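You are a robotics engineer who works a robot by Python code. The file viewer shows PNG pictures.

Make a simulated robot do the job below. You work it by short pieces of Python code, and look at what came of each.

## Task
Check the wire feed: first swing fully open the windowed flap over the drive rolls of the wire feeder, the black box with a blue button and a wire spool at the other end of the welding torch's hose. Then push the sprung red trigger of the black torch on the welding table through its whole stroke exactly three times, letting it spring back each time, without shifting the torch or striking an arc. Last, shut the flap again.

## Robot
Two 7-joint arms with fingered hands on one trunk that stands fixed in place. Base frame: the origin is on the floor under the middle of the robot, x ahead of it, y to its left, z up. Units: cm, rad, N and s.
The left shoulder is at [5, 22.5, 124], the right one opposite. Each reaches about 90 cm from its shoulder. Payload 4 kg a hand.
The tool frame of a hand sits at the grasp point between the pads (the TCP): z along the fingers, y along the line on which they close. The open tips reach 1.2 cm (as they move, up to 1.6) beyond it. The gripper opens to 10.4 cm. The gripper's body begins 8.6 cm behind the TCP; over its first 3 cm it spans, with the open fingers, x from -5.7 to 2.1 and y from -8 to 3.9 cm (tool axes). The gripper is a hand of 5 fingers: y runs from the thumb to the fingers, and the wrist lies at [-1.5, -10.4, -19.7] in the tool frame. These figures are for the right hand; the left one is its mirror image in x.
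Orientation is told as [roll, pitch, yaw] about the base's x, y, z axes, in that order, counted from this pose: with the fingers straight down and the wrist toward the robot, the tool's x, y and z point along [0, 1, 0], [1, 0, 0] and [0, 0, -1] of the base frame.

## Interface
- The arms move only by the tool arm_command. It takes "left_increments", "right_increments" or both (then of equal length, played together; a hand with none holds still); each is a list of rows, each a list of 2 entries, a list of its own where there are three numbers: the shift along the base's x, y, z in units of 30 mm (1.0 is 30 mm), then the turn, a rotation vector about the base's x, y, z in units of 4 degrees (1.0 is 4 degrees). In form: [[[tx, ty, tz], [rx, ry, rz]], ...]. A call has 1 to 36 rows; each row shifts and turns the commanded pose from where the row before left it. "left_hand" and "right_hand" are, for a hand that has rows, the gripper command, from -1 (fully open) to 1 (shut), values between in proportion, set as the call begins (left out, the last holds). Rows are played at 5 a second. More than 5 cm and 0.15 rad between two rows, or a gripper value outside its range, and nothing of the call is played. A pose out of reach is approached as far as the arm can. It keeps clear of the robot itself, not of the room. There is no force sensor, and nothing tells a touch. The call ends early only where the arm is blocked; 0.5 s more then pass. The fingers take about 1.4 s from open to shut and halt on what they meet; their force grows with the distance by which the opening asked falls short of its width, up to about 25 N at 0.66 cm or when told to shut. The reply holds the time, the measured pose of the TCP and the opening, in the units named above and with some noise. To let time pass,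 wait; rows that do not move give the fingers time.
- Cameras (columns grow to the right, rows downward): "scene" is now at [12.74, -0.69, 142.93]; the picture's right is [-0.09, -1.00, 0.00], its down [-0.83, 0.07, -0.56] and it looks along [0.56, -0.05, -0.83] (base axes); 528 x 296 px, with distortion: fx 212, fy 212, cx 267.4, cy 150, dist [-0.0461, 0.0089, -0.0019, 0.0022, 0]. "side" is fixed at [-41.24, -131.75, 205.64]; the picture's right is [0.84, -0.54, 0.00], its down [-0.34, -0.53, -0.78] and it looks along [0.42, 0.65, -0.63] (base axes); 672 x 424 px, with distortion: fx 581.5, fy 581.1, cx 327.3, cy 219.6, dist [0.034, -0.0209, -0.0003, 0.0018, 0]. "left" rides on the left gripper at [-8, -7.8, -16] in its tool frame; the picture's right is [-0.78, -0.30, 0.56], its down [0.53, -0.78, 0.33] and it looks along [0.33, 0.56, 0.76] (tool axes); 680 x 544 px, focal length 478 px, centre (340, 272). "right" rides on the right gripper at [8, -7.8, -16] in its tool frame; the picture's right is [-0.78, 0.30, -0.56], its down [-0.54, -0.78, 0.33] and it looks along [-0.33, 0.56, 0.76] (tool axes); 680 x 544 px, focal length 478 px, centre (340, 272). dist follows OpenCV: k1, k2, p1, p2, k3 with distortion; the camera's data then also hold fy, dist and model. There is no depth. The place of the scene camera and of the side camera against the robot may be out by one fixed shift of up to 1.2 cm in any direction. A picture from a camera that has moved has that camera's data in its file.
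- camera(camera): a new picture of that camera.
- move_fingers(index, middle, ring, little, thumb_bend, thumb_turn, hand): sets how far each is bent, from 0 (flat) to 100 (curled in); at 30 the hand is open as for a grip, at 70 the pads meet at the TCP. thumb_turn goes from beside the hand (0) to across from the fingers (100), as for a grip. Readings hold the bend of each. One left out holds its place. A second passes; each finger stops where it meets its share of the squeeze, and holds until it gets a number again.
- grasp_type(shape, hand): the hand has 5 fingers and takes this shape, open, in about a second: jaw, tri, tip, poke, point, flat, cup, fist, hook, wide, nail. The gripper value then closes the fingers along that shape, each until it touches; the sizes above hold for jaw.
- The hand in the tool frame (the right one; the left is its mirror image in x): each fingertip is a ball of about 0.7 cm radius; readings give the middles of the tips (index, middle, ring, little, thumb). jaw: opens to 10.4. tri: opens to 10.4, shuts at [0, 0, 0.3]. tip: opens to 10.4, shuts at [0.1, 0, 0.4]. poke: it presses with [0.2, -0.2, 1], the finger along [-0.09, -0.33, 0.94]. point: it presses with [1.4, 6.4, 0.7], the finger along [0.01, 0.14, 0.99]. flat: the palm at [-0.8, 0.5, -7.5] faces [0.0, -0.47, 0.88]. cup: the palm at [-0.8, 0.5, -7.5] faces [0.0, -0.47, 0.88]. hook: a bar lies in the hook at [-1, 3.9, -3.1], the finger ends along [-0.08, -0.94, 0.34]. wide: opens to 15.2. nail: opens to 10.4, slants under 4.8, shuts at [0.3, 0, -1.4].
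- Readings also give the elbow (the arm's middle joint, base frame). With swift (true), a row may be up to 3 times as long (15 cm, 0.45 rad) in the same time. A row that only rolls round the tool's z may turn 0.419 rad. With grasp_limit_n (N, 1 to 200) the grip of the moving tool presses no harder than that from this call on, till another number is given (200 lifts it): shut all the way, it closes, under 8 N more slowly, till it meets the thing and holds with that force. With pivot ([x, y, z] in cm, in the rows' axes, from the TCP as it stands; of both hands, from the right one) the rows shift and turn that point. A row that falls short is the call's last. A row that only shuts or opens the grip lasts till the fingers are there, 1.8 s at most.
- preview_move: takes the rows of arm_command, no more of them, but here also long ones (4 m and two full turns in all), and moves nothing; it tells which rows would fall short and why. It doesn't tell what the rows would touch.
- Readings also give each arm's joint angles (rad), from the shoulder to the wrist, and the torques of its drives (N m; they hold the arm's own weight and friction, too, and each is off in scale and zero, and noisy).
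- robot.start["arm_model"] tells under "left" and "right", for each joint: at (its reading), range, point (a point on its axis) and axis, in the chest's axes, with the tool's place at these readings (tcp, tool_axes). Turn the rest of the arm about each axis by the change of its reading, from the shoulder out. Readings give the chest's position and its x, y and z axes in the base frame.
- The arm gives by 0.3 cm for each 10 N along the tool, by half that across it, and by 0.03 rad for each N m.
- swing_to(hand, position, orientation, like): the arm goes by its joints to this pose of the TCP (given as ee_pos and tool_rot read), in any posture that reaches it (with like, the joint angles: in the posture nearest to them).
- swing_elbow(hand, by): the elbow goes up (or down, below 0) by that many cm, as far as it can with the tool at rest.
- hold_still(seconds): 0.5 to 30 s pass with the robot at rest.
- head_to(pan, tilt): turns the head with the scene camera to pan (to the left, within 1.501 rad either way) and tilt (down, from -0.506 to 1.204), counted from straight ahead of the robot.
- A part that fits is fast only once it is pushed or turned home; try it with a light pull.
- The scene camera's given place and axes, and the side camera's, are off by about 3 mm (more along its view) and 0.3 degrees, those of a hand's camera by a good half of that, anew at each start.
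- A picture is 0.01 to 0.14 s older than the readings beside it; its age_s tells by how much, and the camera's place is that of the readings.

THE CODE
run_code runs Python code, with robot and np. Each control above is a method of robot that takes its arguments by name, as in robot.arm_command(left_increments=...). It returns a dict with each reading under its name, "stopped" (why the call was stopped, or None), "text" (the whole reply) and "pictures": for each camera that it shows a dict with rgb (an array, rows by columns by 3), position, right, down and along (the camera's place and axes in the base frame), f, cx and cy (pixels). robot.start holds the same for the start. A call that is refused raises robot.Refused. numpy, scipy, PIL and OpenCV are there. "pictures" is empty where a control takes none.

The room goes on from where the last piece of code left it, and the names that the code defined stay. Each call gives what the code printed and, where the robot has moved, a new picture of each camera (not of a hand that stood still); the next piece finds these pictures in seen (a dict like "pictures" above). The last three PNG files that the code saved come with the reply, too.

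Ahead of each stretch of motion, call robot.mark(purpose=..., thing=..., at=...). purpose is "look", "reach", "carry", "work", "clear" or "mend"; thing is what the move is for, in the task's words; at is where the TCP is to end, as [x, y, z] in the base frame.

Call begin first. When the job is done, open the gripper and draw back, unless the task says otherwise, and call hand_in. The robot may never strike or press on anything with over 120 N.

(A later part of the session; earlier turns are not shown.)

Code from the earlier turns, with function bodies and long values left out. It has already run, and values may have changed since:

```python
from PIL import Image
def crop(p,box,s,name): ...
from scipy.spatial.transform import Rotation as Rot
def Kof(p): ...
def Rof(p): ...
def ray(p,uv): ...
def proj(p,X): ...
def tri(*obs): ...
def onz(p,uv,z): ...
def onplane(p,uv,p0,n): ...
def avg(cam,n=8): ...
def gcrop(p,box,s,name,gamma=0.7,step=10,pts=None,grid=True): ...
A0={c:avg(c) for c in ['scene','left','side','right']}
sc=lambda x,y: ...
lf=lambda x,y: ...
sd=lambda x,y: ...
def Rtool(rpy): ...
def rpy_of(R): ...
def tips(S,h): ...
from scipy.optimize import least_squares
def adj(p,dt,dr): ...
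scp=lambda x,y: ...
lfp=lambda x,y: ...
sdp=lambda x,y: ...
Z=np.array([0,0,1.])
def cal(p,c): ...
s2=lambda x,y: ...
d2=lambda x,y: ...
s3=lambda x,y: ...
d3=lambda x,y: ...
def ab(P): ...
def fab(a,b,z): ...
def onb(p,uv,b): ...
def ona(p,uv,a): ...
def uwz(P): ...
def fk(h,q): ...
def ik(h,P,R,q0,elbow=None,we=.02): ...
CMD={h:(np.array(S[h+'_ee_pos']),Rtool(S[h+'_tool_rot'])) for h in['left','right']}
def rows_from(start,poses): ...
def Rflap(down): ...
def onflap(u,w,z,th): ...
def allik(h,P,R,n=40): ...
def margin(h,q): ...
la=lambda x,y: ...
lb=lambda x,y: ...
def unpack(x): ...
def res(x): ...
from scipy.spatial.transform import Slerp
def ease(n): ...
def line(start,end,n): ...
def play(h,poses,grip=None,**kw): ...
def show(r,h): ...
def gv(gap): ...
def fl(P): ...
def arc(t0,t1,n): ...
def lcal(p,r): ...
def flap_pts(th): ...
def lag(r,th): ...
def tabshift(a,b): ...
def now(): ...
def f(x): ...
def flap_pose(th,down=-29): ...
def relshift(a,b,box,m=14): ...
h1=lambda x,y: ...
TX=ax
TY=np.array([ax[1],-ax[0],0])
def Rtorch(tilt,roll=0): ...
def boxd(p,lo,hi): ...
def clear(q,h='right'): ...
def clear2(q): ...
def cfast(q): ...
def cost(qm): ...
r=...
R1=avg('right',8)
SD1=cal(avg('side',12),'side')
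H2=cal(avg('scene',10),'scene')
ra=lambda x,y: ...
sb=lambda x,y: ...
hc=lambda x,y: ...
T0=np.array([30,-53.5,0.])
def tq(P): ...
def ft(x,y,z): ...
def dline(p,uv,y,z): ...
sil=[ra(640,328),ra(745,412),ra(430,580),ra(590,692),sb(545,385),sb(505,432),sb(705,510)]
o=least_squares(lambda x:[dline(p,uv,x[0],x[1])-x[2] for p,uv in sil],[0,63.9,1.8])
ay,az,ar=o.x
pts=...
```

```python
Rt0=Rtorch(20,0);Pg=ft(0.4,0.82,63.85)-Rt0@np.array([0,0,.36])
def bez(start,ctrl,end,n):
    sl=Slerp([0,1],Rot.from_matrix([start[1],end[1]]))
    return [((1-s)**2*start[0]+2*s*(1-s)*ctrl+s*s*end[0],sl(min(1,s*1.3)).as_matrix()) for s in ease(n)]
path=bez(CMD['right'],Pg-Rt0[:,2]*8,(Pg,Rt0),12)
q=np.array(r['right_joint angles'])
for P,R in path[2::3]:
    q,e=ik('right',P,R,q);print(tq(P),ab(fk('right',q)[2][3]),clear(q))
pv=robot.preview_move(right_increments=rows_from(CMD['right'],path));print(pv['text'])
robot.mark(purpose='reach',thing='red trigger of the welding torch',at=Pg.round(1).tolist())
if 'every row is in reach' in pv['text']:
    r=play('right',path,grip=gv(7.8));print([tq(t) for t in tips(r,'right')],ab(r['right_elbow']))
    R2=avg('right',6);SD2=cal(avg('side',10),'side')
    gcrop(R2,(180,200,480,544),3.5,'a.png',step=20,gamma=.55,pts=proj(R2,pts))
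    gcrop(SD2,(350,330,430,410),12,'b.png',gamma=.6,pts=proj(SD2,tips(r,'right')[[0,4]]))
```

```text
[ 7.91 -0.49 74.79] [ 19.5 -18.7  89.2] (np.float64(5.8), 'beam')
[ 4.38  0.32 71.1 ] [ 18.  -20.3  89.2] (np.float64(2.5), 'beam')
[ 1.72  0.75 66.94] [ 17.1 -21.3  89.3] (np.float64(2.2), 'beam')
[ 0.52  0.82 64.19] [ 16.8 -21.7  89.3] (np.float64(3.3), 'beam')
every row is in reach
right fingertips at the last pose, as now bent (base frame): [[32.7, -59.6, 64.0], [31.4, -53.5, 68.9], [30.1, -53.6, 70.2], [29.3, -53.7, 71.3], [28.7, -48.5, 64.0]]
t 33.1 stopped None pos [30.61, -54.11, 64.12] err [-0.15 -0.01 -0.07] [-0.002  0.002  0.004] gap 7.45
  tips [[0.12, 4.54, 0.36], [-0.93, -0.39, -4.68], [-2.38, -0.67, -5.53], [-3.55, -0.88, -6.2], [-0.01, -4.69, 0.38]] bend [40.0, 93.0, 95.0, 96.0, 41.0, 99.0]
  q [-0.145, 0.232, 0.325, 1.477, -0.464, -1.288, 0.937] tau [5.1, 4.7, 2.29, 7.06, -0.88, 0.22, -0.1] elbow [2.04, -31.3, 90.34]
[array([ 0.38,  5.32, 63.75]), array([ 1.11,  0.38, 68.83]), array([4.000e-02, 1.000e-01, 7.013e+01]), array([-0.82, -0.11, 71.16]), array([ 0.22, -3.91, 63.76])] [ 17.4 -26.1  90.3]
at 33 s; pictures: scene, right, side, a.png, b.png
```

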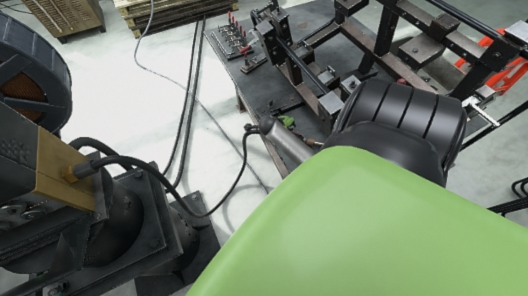

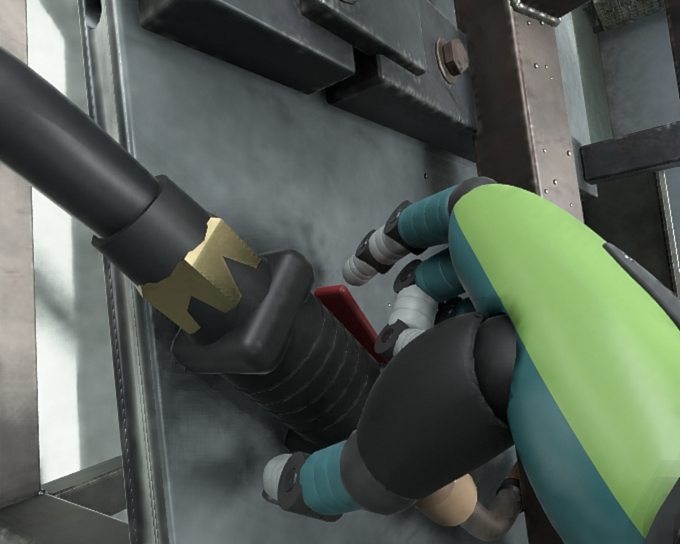

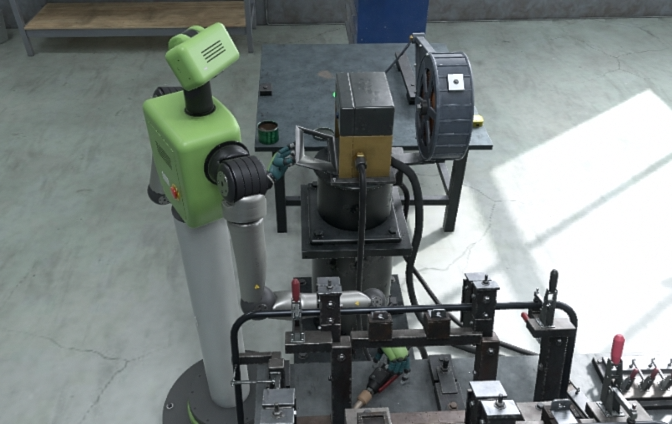

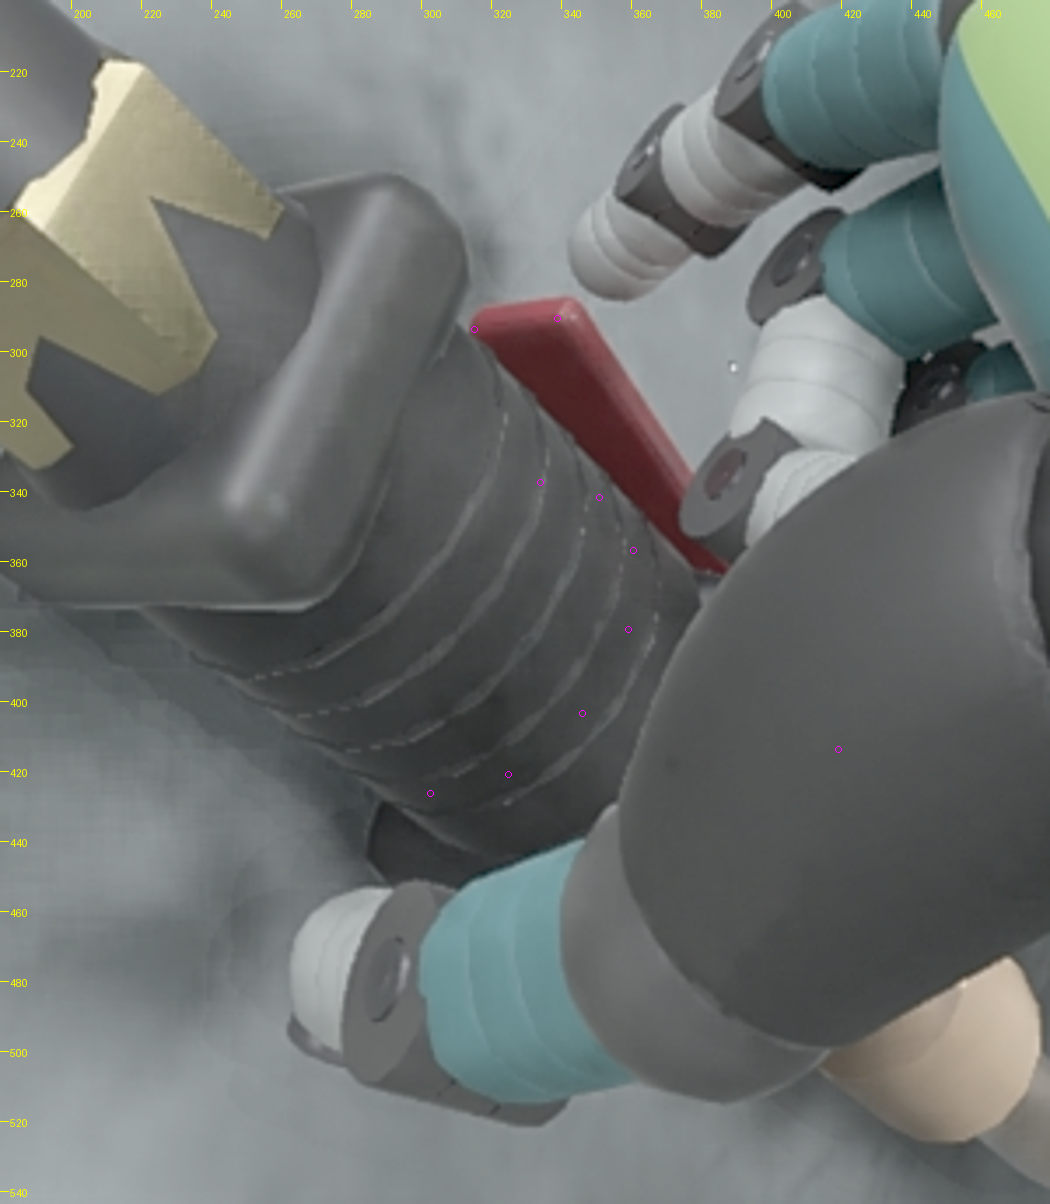

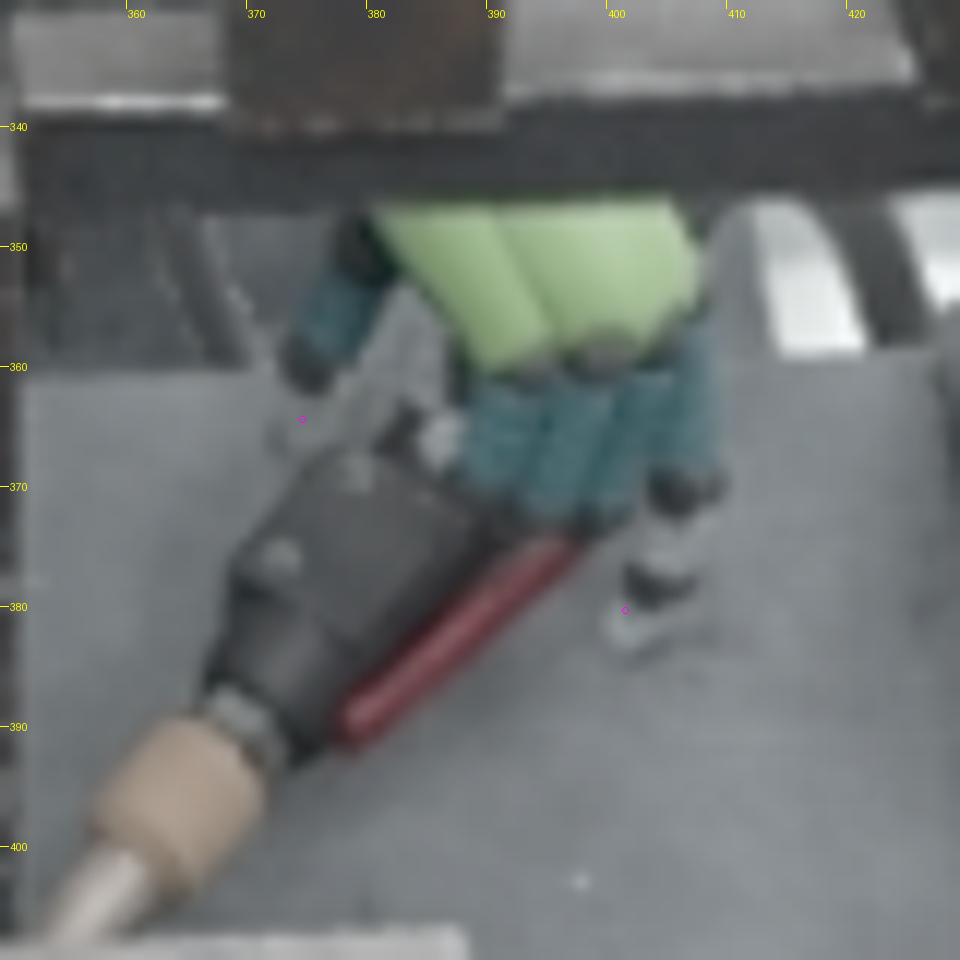

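```python
rb=lambda x,y:(R2,(180+x/3.5-.5,200+y/3.5-.5))
for n,o in [('trig top',[ra(682,234),rb(568,310)]),('trig bottom',[ra(612,243),rb(478,318)]),('brass tip',[ra(433,222),rb(282,208)]),('brass notch',[ra(338,240),rb(150,200)]),('brass tip2',[ra(385,328),rb(216,337)]),('speck',[ra(882,222),rb(733,367)]),('box low',[ra(521,708),rb(368,865)])]:
    t=tri(*o);print(n,tq(t[0]),t[1])
tp=tips(r,'right');print('index predicted',proj(R2,tp[0]),'seen',rb(620,248)[1],'thumb',proj(R2,tp[4]))
print(clear(np.array(r['right_joint angles'])))
```

```text
trig top [ 1.86  3.44 64.79] [0.1, 0.1]
trig bottom [ 2.07  3.27 63.66] [0.07, 0.07]
brass tip [ 6.38  1.02 65.46] [0.08, 0.08]
brass notch [ 7.51  0.15 65.41] [0.07, 0.07]
brass tip2 [ 6.18 -0.26 65.17] [0.08, 0.08]
speck [-4.54  7.48 62.34] [0.1, 0.1]
box low [ 2.75 -3.43 65.89] [0.07, 0.07]
index predicted [[351.23372045 276.03865623]] seen (356.6428571428571, 270.3571428571429) thumb [[280.39843533 481.82014909]]
(np.float64(1.0), 't1')
at 33 s; pictures: none, as the robot has not moved
```

```python
def span(r): t=np.array(r['right_fingertips']);return round(float(t[0][1]-t[4][1]),2)
def snap(c): return robot.camera(camera=c)['pictures'][c]
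def rep(tag,r): print(tag,'t',r['clock'],'span',span(r),'gap',r['right_finger_gap'],'tips',[tq(t).tolist() for t in tips(r,'right')[[0,4]]],'bend',r['right_bend'],'stopped',r['stopped'])
Lrest=snap('left')
robot.mark(purpose='work',thing='red trigger of the welding torch: press 1 of 3',at=Pg.round(1).tolist())
r=robot.move_fingers(hand='right',index=70,thumb_bend=70);rep('press',r)
for i in range(3):
    if span(r)<5.55: break
    s0=span(r);r=robot.hold_still(seconds=.5);rep(' hold',r)
    if s0-span(r)<.08: break
PR1={c:snap(c) for c in('right','side','left')}
r=robot.move_fingers(hand='right',index=43);rep('release',r)
RL1={c:snap(c) for c in('right','side','left')}
def pair(ps,box,s,name,gamma=.6):
    ims=[Image.fromarray((255*(p['rgb']/255.)**gamma).astype(np.uint8)).crop(box) for p in ps]
    w,h=ims[0].size;out=Image.new('RGB',(int(w*s)*len(ims),int(h*s)))
    for i,im in enumerate(ims): out.paste(im.resize((int(w*s),int(h*s)),Image.BICUBIC),(i*int(w*s),0))
    out.save(name)
pair([R2,PR1['right'],RL1['right']],(240,220,440,520),2.6,'a.png')
pair([SD2,PR1['side'],RL1['side']],(355,345,415,410),9,'b.png')
pair([Lrest,PR1['left'],RL1['left']],(380,220,600,520),2.2,'c.png')
```

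```text
press t 34.4 span 5.6 gap 4.17 tips [[1.34, 3.7, 63.26], [0.53, -1.89, 63.77]] bend [47.0, 93.0, 95.0, 96.0, 66.0, 100.0] stopped None
 hold t 34.9 span 5.64 gap 4.17 tips [[1.35, 3.69, 63.27], [0.58, -1.95, 63.79]] bend [47.0, 93.0, 95.0, 96.0, 67.0, 100.0] stopped None
release t 35.8 span 6.92 gap 5.49 tips [[1.2, 4.75, 63.32], [0.47, -2.17, 63.71]] bend [42.0, 93.0, 95.0, 96.0, 35.0, 100.0] stopped None
at 36 s; pictures: scene, right, side, a.png, b.png, c.png
```

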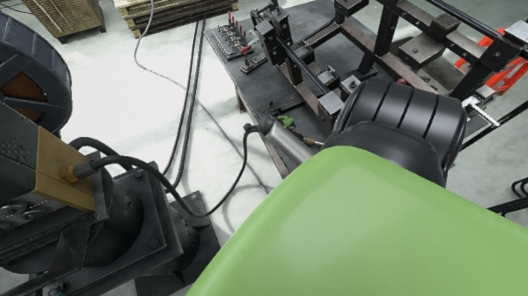

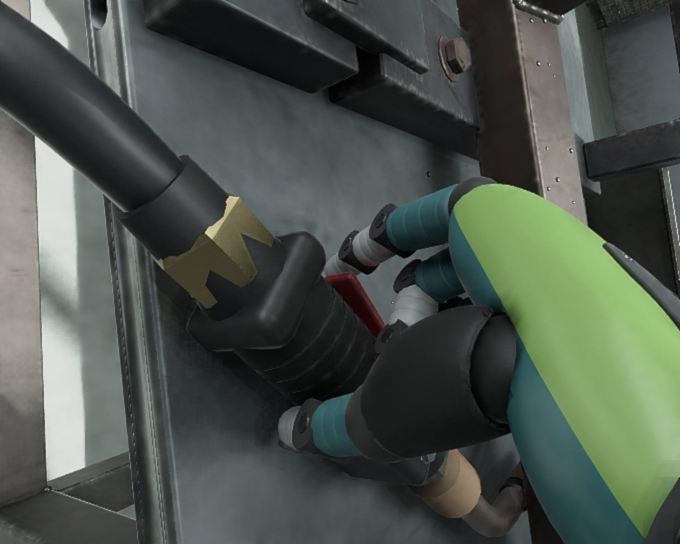

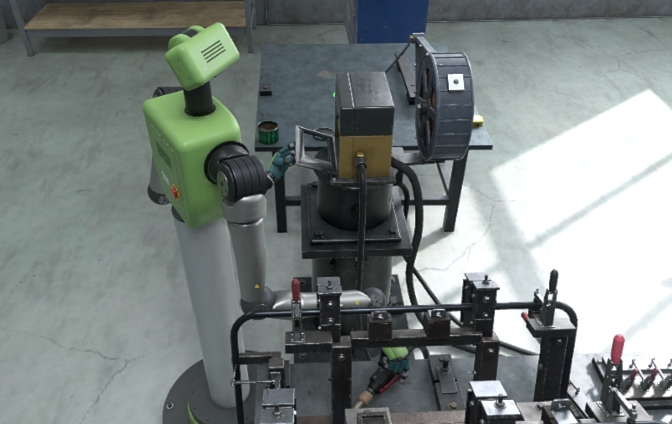

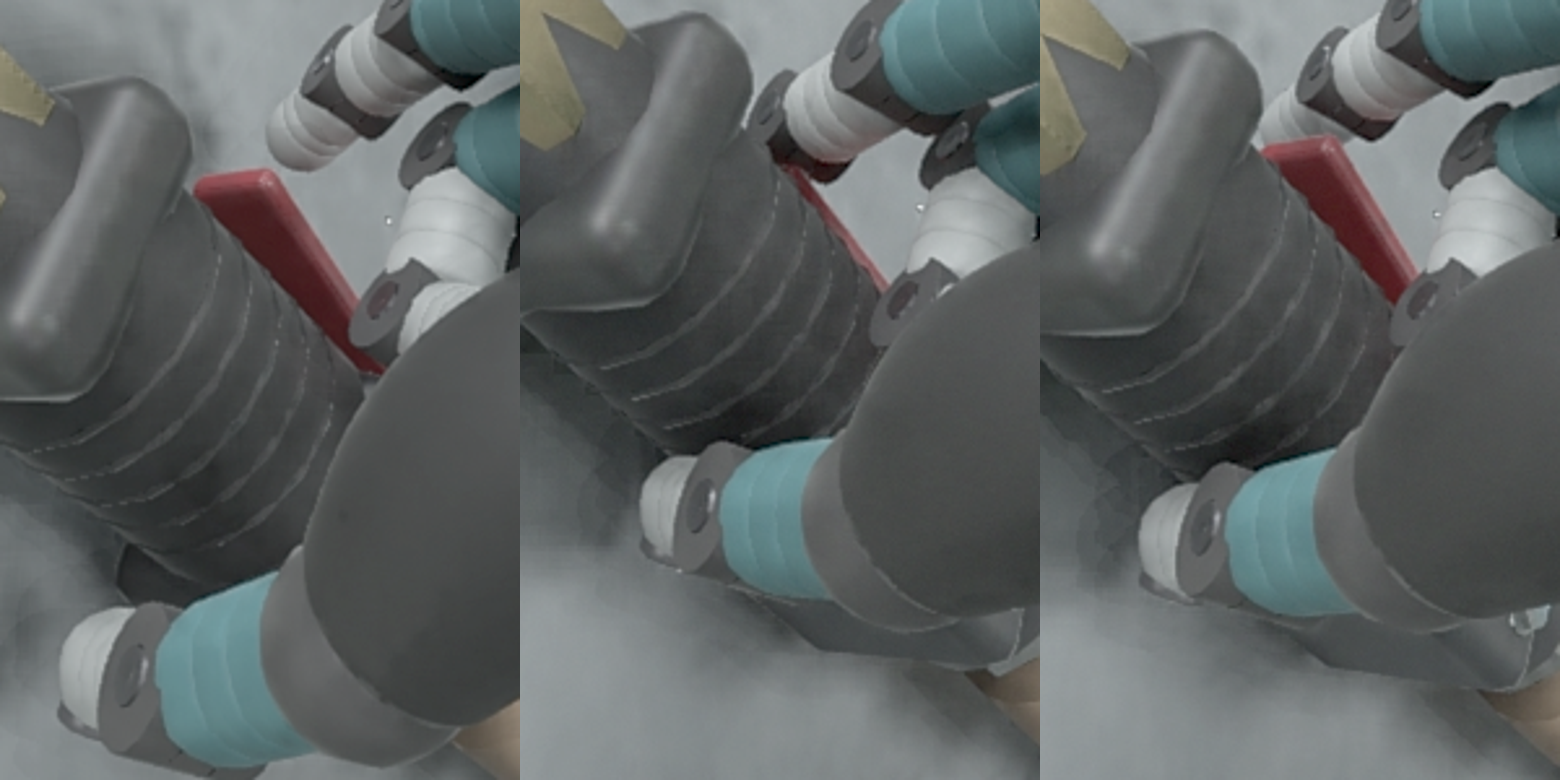

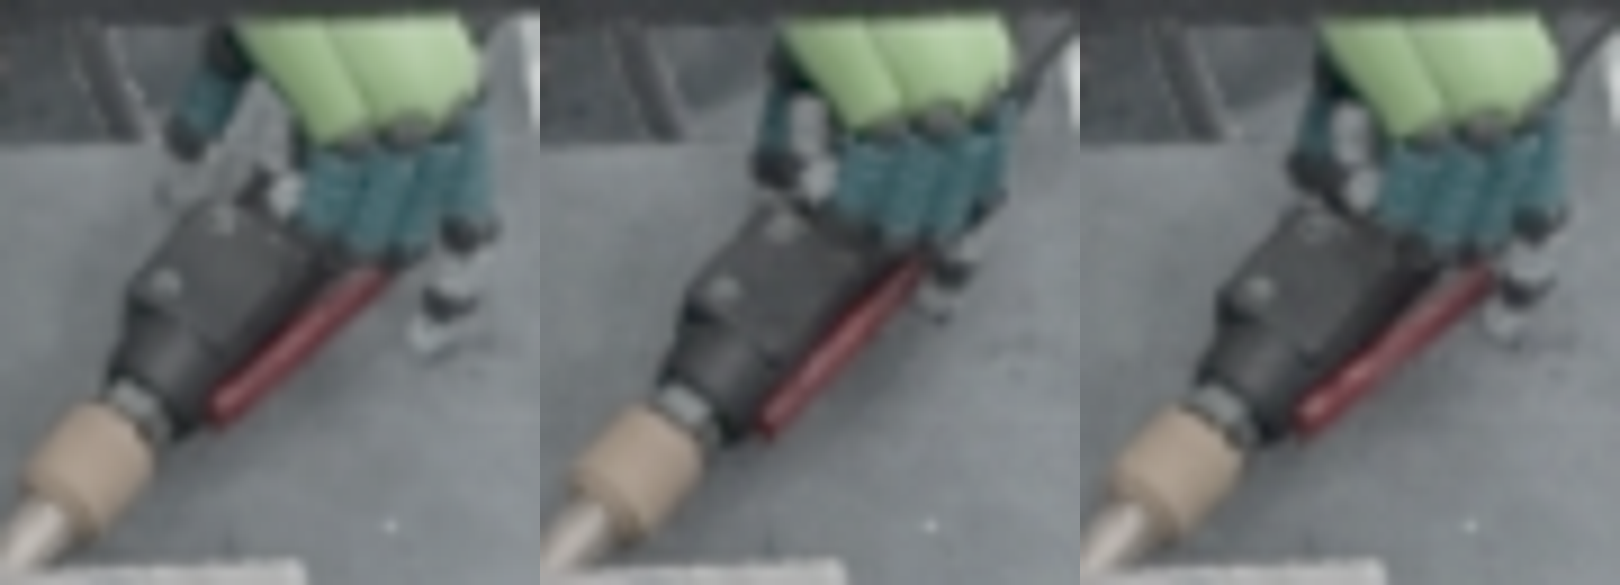

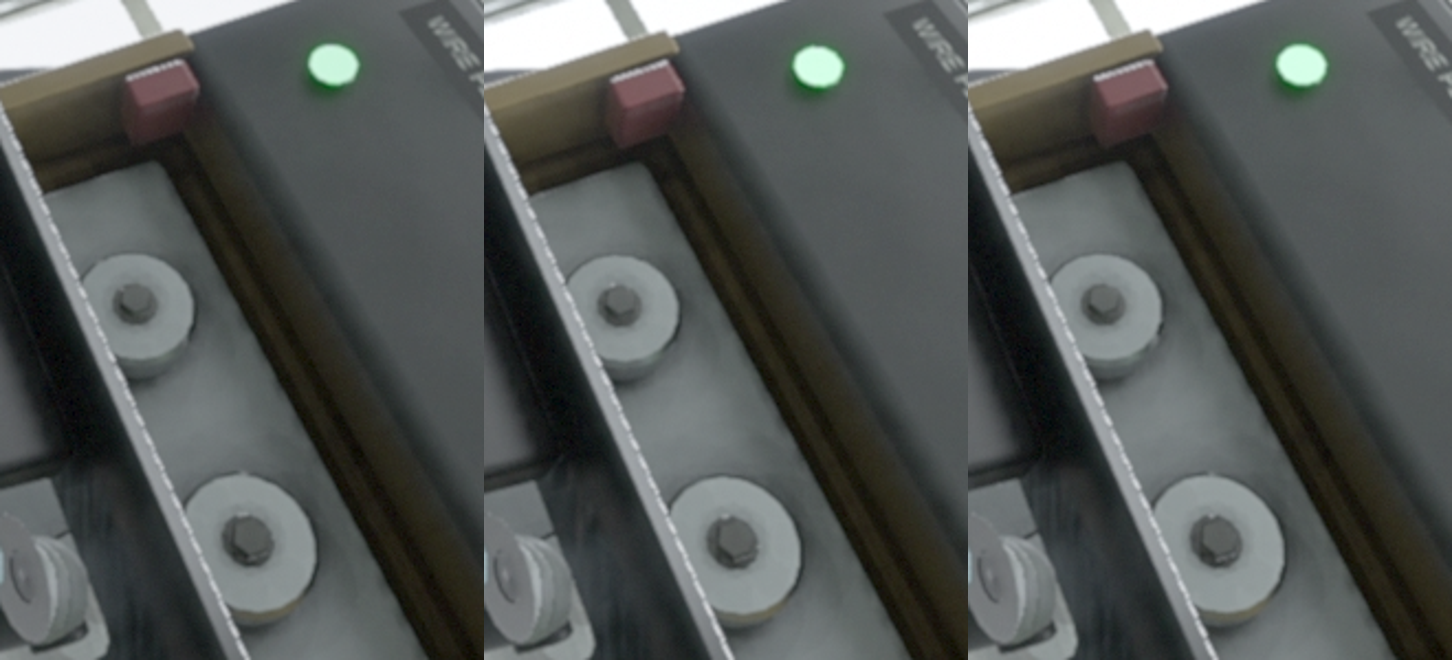

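```python
def redline(p,box=(374,368,404,396)):
    a=p['rgb'].astype(float);x0,y0,x1,y1=box;a=a[y0:y1,x0:x1];w=np.clip(a[...,0]-(a[...,1]+a[...,2])/2-8,0,None)
    ys,xs=np.mgrid[y0:y1,x0:x1];m=w>0;pp=cal(A0['side'],'side')
    P=np.array([tq(onz(pp,(u,v),64.0))[:2] for u,v in zip(xs[m],ys[m])]);W=w[m]
    k=(P[:,0]>-5.8)&(P[:,0]<-.3);c=np.polyfit(P[k,0],P[k,1],1,w=np.sqrt(W[k]));return round(np.degrees(np.arctan(c[0])),1),round(np.polyval(c,-6.5),2),round(np.polyval(c,0),2)
R3=avg('right',6);SD3=cal(avg('side',10),'side')
for n,p in[('start',SD1),('before',SD2),('pressed',PR1['side']),('released',SD3)]:
    print(n,redline(p),'screw2',relshift(SD1,p,(367,371,380,382),4),'collar',relshift(SD1,p,(355,388,374,405),4))
def hshift(p):
    out=[]
    for box,z in[((195,215,265,320),65.4),((255,245,318,300),65.5),((425,470,480,528),64.5)]:
        dx,dy,v=relshift(R2,p,box,40);c=np.array([(box[0]+box[2])/2,(box[1]+box[3])/2]) if False else np.array([(box[0]+box[2])/2,(box[1]+box[3])/2])
        out.append((tq(onz(R2,c,z))[0],(tq(onz(p,c+[dx,dy],z))-tq(onz(R2,c,z)))[:2].round(2).tolist(),v))
    return out
def hshift(p):
    out=[]
    for box,z in[((195,215,265,320),65.4),((255,245,318,300),65.5)]:
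        dx,dy,v=relshift(R2,p,box,40);c=np.array([(box[0]+box[2])/2,(box[1]+box[3])/2])
        out.append((float(tq(onz(R2,c,z))[0]),(tq(onz(p,c+[dx,dy],z))-tq(onz(R2,c,z)))[:2].round(2).tolist(),v))
    return out
print('pressed',hshift(PR1['right']));print('released',hshift(R3))
gcrop(R3,(280,210,420,360),7,'a.png',step=20,gamma=.55)
gcrop(PR1['right'],(280,210,420,360),7,'b.png',step=20,gamma=.55)
pair([SD2,PR1['side'],SD3],(370,360,410,400),14,'c.png')
```

```text
start (np.float64(8.3), np.float64(2.12), np.float64(3.08)) screw2 (-0.03, -0.0, 1.0) collar (0.04, 0.01, 1.0)
before (np.float64(8.3), np.float64(2.09), np.float64(3.04)) screw2 (0.14, 0.06, 0.95) collar (0.04, 0.05, 0.99)
pressed (np.float64(2.9), np.float64(2.58), np.float64(2.91)) screw2 (1.99, 0.87, 0.93) collar (0.66, 0.0, 0.98)
released (np.float64(10.8), np.float64(2.44), np.float64(3.68)) screw2 (1.59, 0.63, 0.91) collar (0.39, 0.41, 0.98)
pressed [(7.04, [-0.1, 1.11], 0.83), (5.14, [-0.04, 0.78], 0.81)]
released [(7.04, [0.03, 0.85], 0.91), (5.14, [0.05, 0.62], 0.85)]
at 36 s; pictures: a.png, b.png, c.png
```

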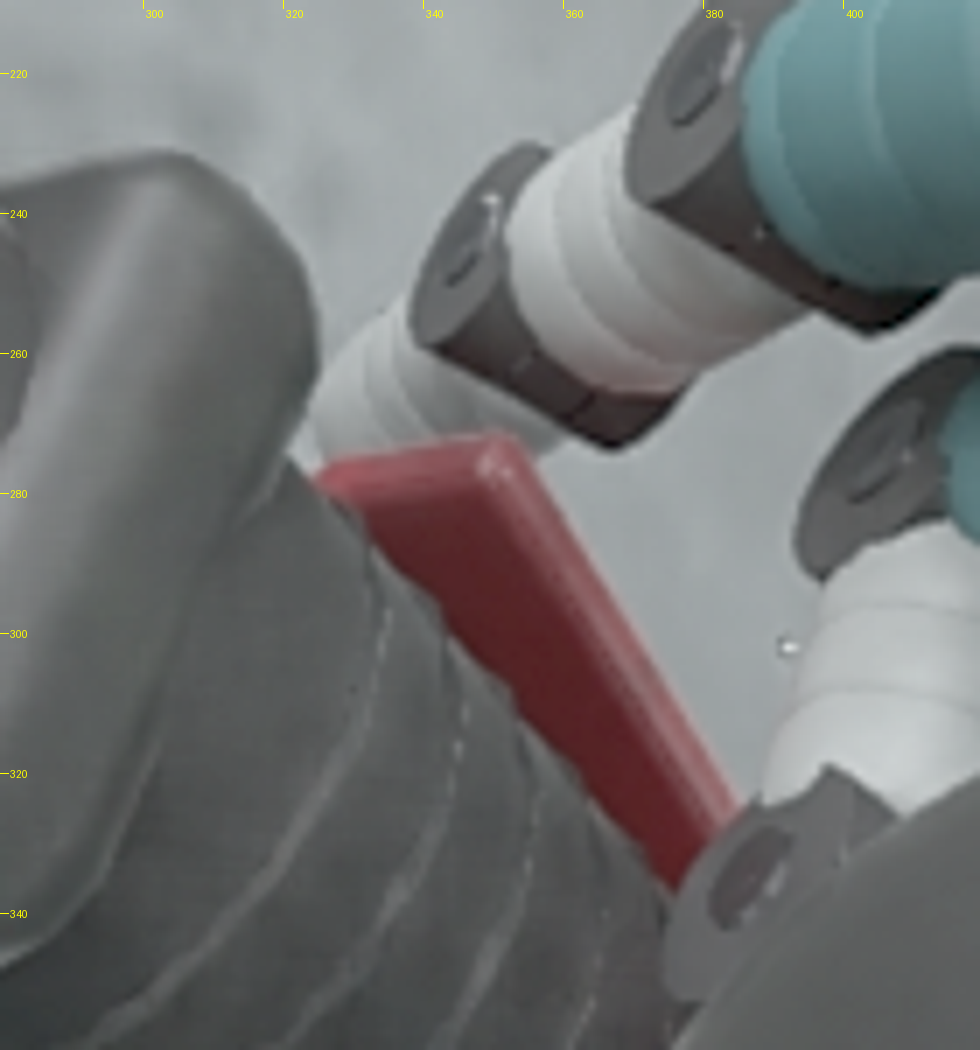

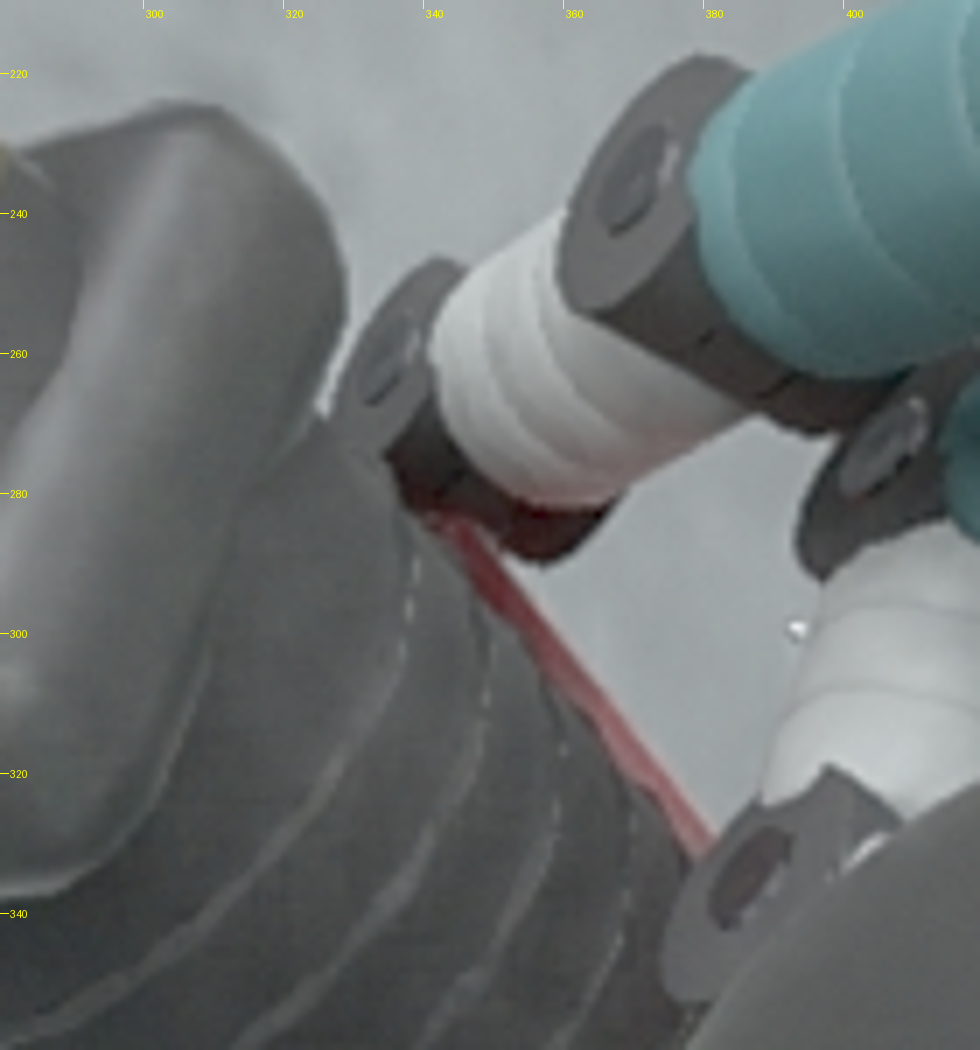

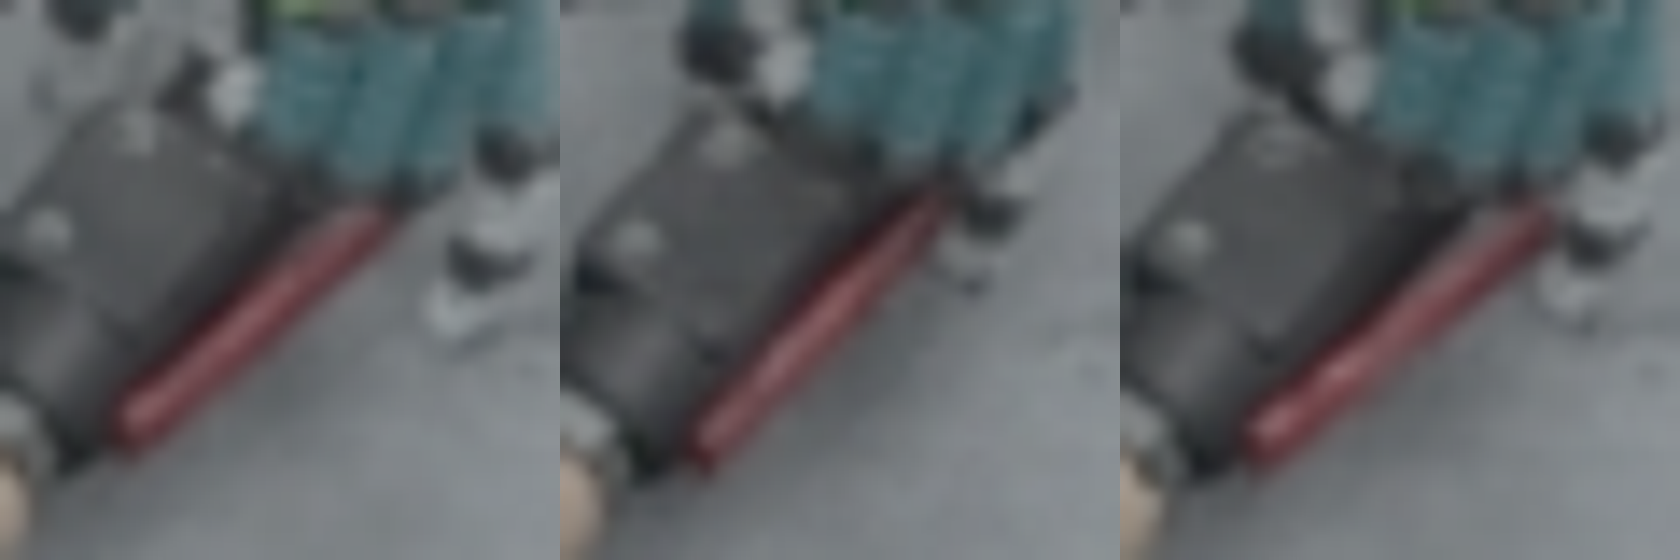

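```python
def outer_edge(p,v0,v1):
    a=p['rgb'].astype(float);w=a[...,0]-(a[...,1]+a[...,2])/2;out=[]
    for v in range(v0,v1,3):
        us=np.where(w[v,320:395]>14)[0]+320
        if len(us): out.append((us.max()+.5,v,us.min()-.5))
    return out
for n,p,v0,v1 in[('before',R2,292,332),('pressed',PR1['right'],292,330),('released',R3,278,324)]:
    e=outer_edge(p,v0,v1);P=np.array([tq(onz(p,(u,v),64.5))[:2] for u,v,_ in e]);c=np.polyfit(P[:,0],P[:,1],1)
    print(n,'angle',np.degrees(np.arctan(c[0])).round(1),'outer face ty at tx=1,0,-1:',np.polyval(c,[1,0,-1]).round(2),P[[0,-1]].tolist())
    g=[(ui,v) for _,v,ui in e[4:]]
    ys=[least_squares(lambda y:dline(p,uv,y[0],63.95)-1.93,[0]).x[0] for uv in g];print('    grip axis ty from its outline',np.round(ys,2))
pair([R2,PR1['right'],R3],(310,260,400,345),6.5,'a.png')
```

```text
before angle 9.8 outer face ty at tx=1,0,-1: [3.94 3.76 3.59] [[0.85, 3.94], [-1.54, 3.51]]
    grip axis ty from its outline [0.41 0.45 0.45 0.46 0.42 0.43 0.43 0.44 0.44 0.45]
pressed angle 4.1 outer face ty at tx=1,0,-1: [3.59 3.52 3.44] [[0.88, 3.56], [-1.76, 3.4]]
    grip axis ty from its outline [1.19 1.16 1.17 1.18 1.11 1.07 1.08 1.09 1.06]
released angle 10.7 outer face ty at tx=1,0,-1: [4.52 4.33 4.14] [[0.92, 4.53], [-1.81, 3.96]]
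    grip axis ty from its outline [1.06 1.11 1.11 1.05 1.06 1.07 1.07 1.   1.01 1.02 1.03 0.96]
at 36 s; pictures: a.png
```

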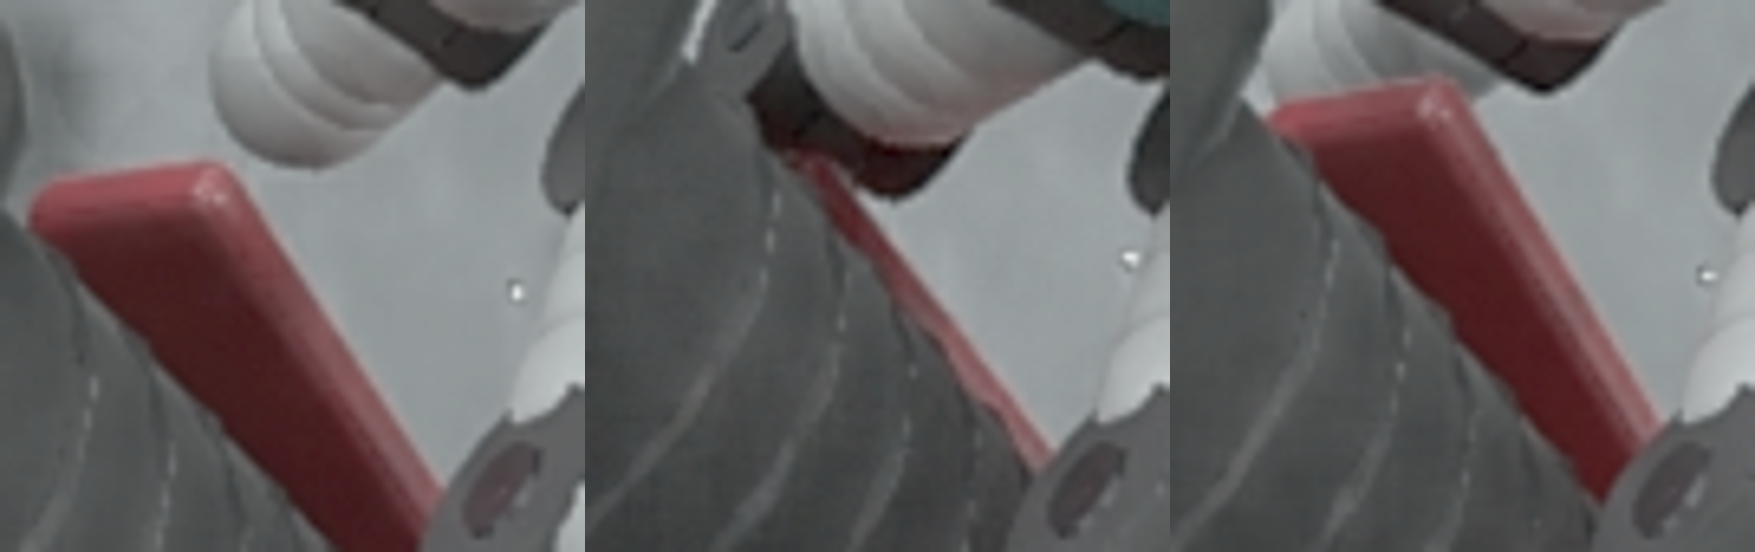

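```python
Pg2=Pg-TX*.35+Z*.25
robot.mark(purpose='mend',thing='welding torch: set the thumb as a stop at its first place',at=Pg2.round(1).tolist())
r=robot.move_fingers(hand='right',index=39,thumb_bend=49);rep('off',r)
if tq(tips(r,'right')[4])[1]<-2.3:
    r=play('right',line(CMD['right'],(Pg2,Rt0),2));rep('moved',r)
R4=avg('right',4);SD4=cal(avg('side',8),'side');print(redline(SD4),hshift(R4),ab(r['right_elbow']))
pair([R2,R3,R4],(240,220,440,520),2.6,'a.png')
```

```text
off t 36.8 span 8.07 gap 6.71 tips [[0.88, 5.5, 63.55], [0.06, -2.57, 64.08]] bend [39.0, 93.0, 95.0, 96.0, 50.0, 100.0] stopped None
t 37.4 stopped None pos [30.52, -54.12, 64.43] err [ 0.09  0.1  -0.01] [ 0.001 -0.002 -0.   ] gap 6.75
  tips [[0.66, 4.67, 0.4], [-0.93, -0.39, -4.68], [-2.38, -0.67, -5.53], [-3.55, -0.88, -6.2], [-0.3, -3.47, 0.19]] bend [39.0, 93.0, 95.0, 96.0, 49.0, 100.0]
  q [-0.152, 0.232, 0.33, 1.494, -0.456, -1.295, 0.932] tau [4.53, 4.97, 2.16, 6.93, -0.89, 0.01, -0.22] elbow [1.86, -31.14, 90.41]
moved t 37.4 span 8.14 gap 6.75 tips [[0.77, 5.43, 63.83], [-0.06, -2.71, 64.35]] bend [39.0, 93.0, 95.0, 96.0, 49.0, 100.0] stopped None
(np.float64(10.4), np.float64(2.38), np.float64(3.58)) [(7.04, [0.08, 0.7], 0.95), (5.14, [0.08, 0.53], 0.9)] [ 17.2 -26.   90.4]
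at 37 s; pictures: scene, right, side, a.png
```

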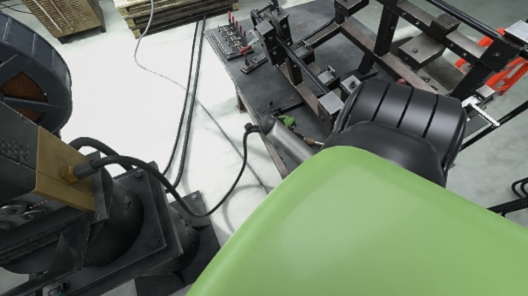

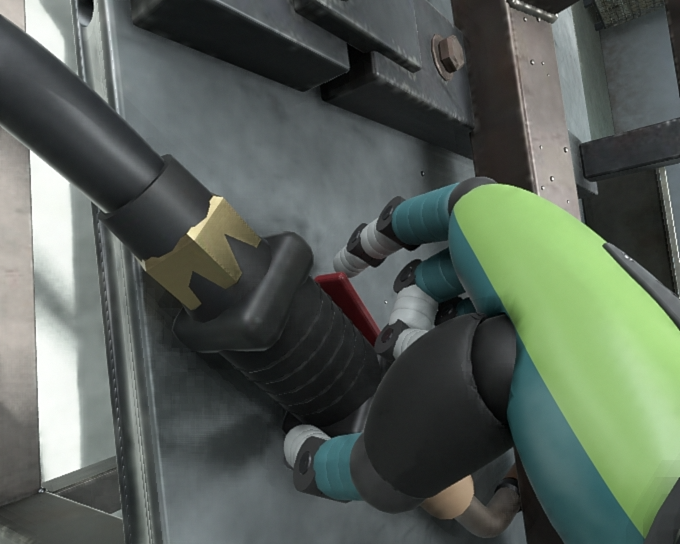

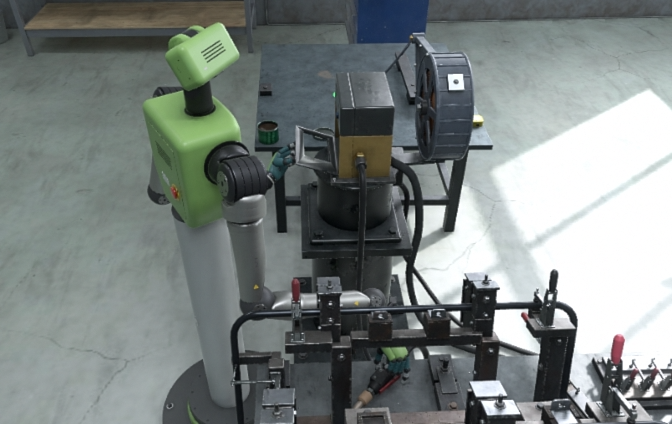

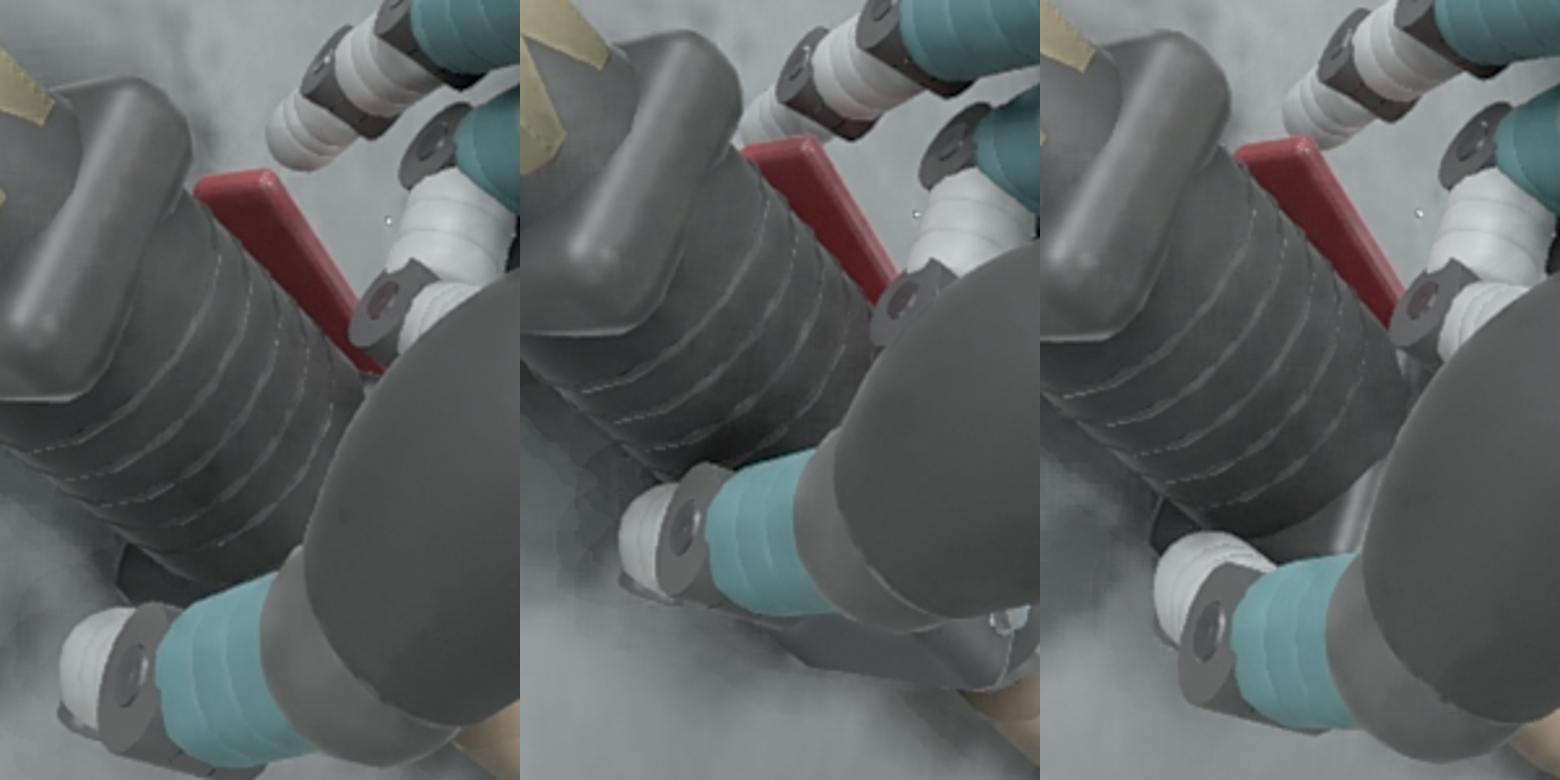

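```python
def press(n):
    robot.mark(purpose='work',thing='red trigger of the welding torch: press %d of 3'%n,at=Pg2.round(1).tolist())
    r=robot.move_fingers(hand='right',index=70);rep('press',r)
    for i in range(3):
        if span(r)<5.68: break
        s0=span(r);r=robot.hold_still(seconds=.5);rep(' hold',r)
        if s0-span(r)<.08: break
    if span(r)>5.85:
        r=robot.move_fingers(hand='right',index=70,thumb_bend=70);rep(' firmer',r)
    PR={c:snap(c) for c in('right','side')}
    r=robot.move_fingers(hand='right',index=41);rep('release',r)
    return PR,r
def stroke(p):
    a=p['rgb'].astype(float);w=a[...,0]-(a[...,1]+a[...,2])/2
    vs=np.where((w[250:345,320:395]>14).sum(1)>1)[0]+250
    e=outer_edge(p,vs.min()+10,min(vs.max()-6,332));P=np.array([tq(onz(p,(u,v),64.5))[:2] for u,v,_ in e]);c=np.polyfit(P[:,0],P[:,1],1)
    ys=[least_squares(lambda y:dline(p,(ui,v),y[0],63.95)-1.93,[0]).x[0] for _,v,ui in e[3:9]]
    return 'outer face from axis %.2f, axis %.2f'%(np.polyval(c,1)-np.mean(ys),np.mean(ys))
PR2,r=press(2)
R5=avg('right',4);SD5=cal(avg('side',8),'side')
for n,p,s in[('start',R2,SD2),('press1',PR1['right'],PR1['side']),('rest',R4,SD4),('press2',PR2['right'],PR2['side']),('rest',R5,SD5)]:
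    try: print(n,stroke(p),redline(s),hshift(p))
    except Exception as e: print(n,e)
pair([R4,PR2['right'],R5],(240,220,440,520),2.6,'a.png')
pair([SD4,PR2['side'],SD5],(355,345,415,410),9,'b.png')
```

```text
press t 38.5 span 6.51 gap 5.11 tips [[0.99, 3.85, 63.44], [-0.07, -2.66, 64.36]] bend [50.0, 93.0, 95.0, 96.0, 50.0, 100.0] stopped None
 hold t 39.0 span 6.49 gap 5.1 tips [[0.85, 3.81, 63.39], [-0.05, -2.68, 64.36]] bend [49.0, 93.0, 95.0, 96.0, 50.0, 100.0] stopped None
 firmer t 40.1 span 5.77 gap 4.4 tips [[0.84, 3.38, 63.58], [0.11, -2.38, 64.23]] bend [51.0, 93.0, 95.0, 96.0, 59.0, 100.0] stopped None
release t 41.0 span 7.33 gap 5.86 tips [[0.72, 4.99, 63.6], [0.06, -2.34, 64.0]] bend [41.0, 93.0, 95.0, 96.0, 57.0, 100.0] stopped None
start outer face from axis 3.50, axis 0.43 (np.float64(8.3), np.float64(2.09), np.float64(3.04)) [(7.04, [0.0, 0.0], 1.0), (5.14, [0.0, 0.0], 1.0)]
press1 outer face from axis 2.41, axis 1.18 (np.float64(2.9), np.float64(2.58), np.float64(2.91)) [(7.04, [-0.1, 1.11], 0.83), (5.14, [-0.04, 0.78], 0.81)]
rest outer face from axis 3.48, axis 0.94 (np.float64(10.4), np.float64(2.38), np.float64(3.58)) [(7.04, [0.08, 0.7], 0.95), (5.14, [0.08, 0.53], 0.9)]
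press2 outer face from axis 2.51, axis 1.00 (np.float64(4.0), np.float64(2.36), np.float64(2.81)) [(7.04, [-0.05, 0.77], 0.92), (5.14, [-0.03, 0.58], 0.82)]
rest outer face from axis 3.51, axis 1.15 (np.float64(10.7), np.float64(2.4), np.float64(3.62)) [(7.04, [-0.07, 0.87], 0.93), (5.14, [-0.06, 0.68], 0.87)]
at 41 s; pictures: scene, right, side, a.png, b.png
```

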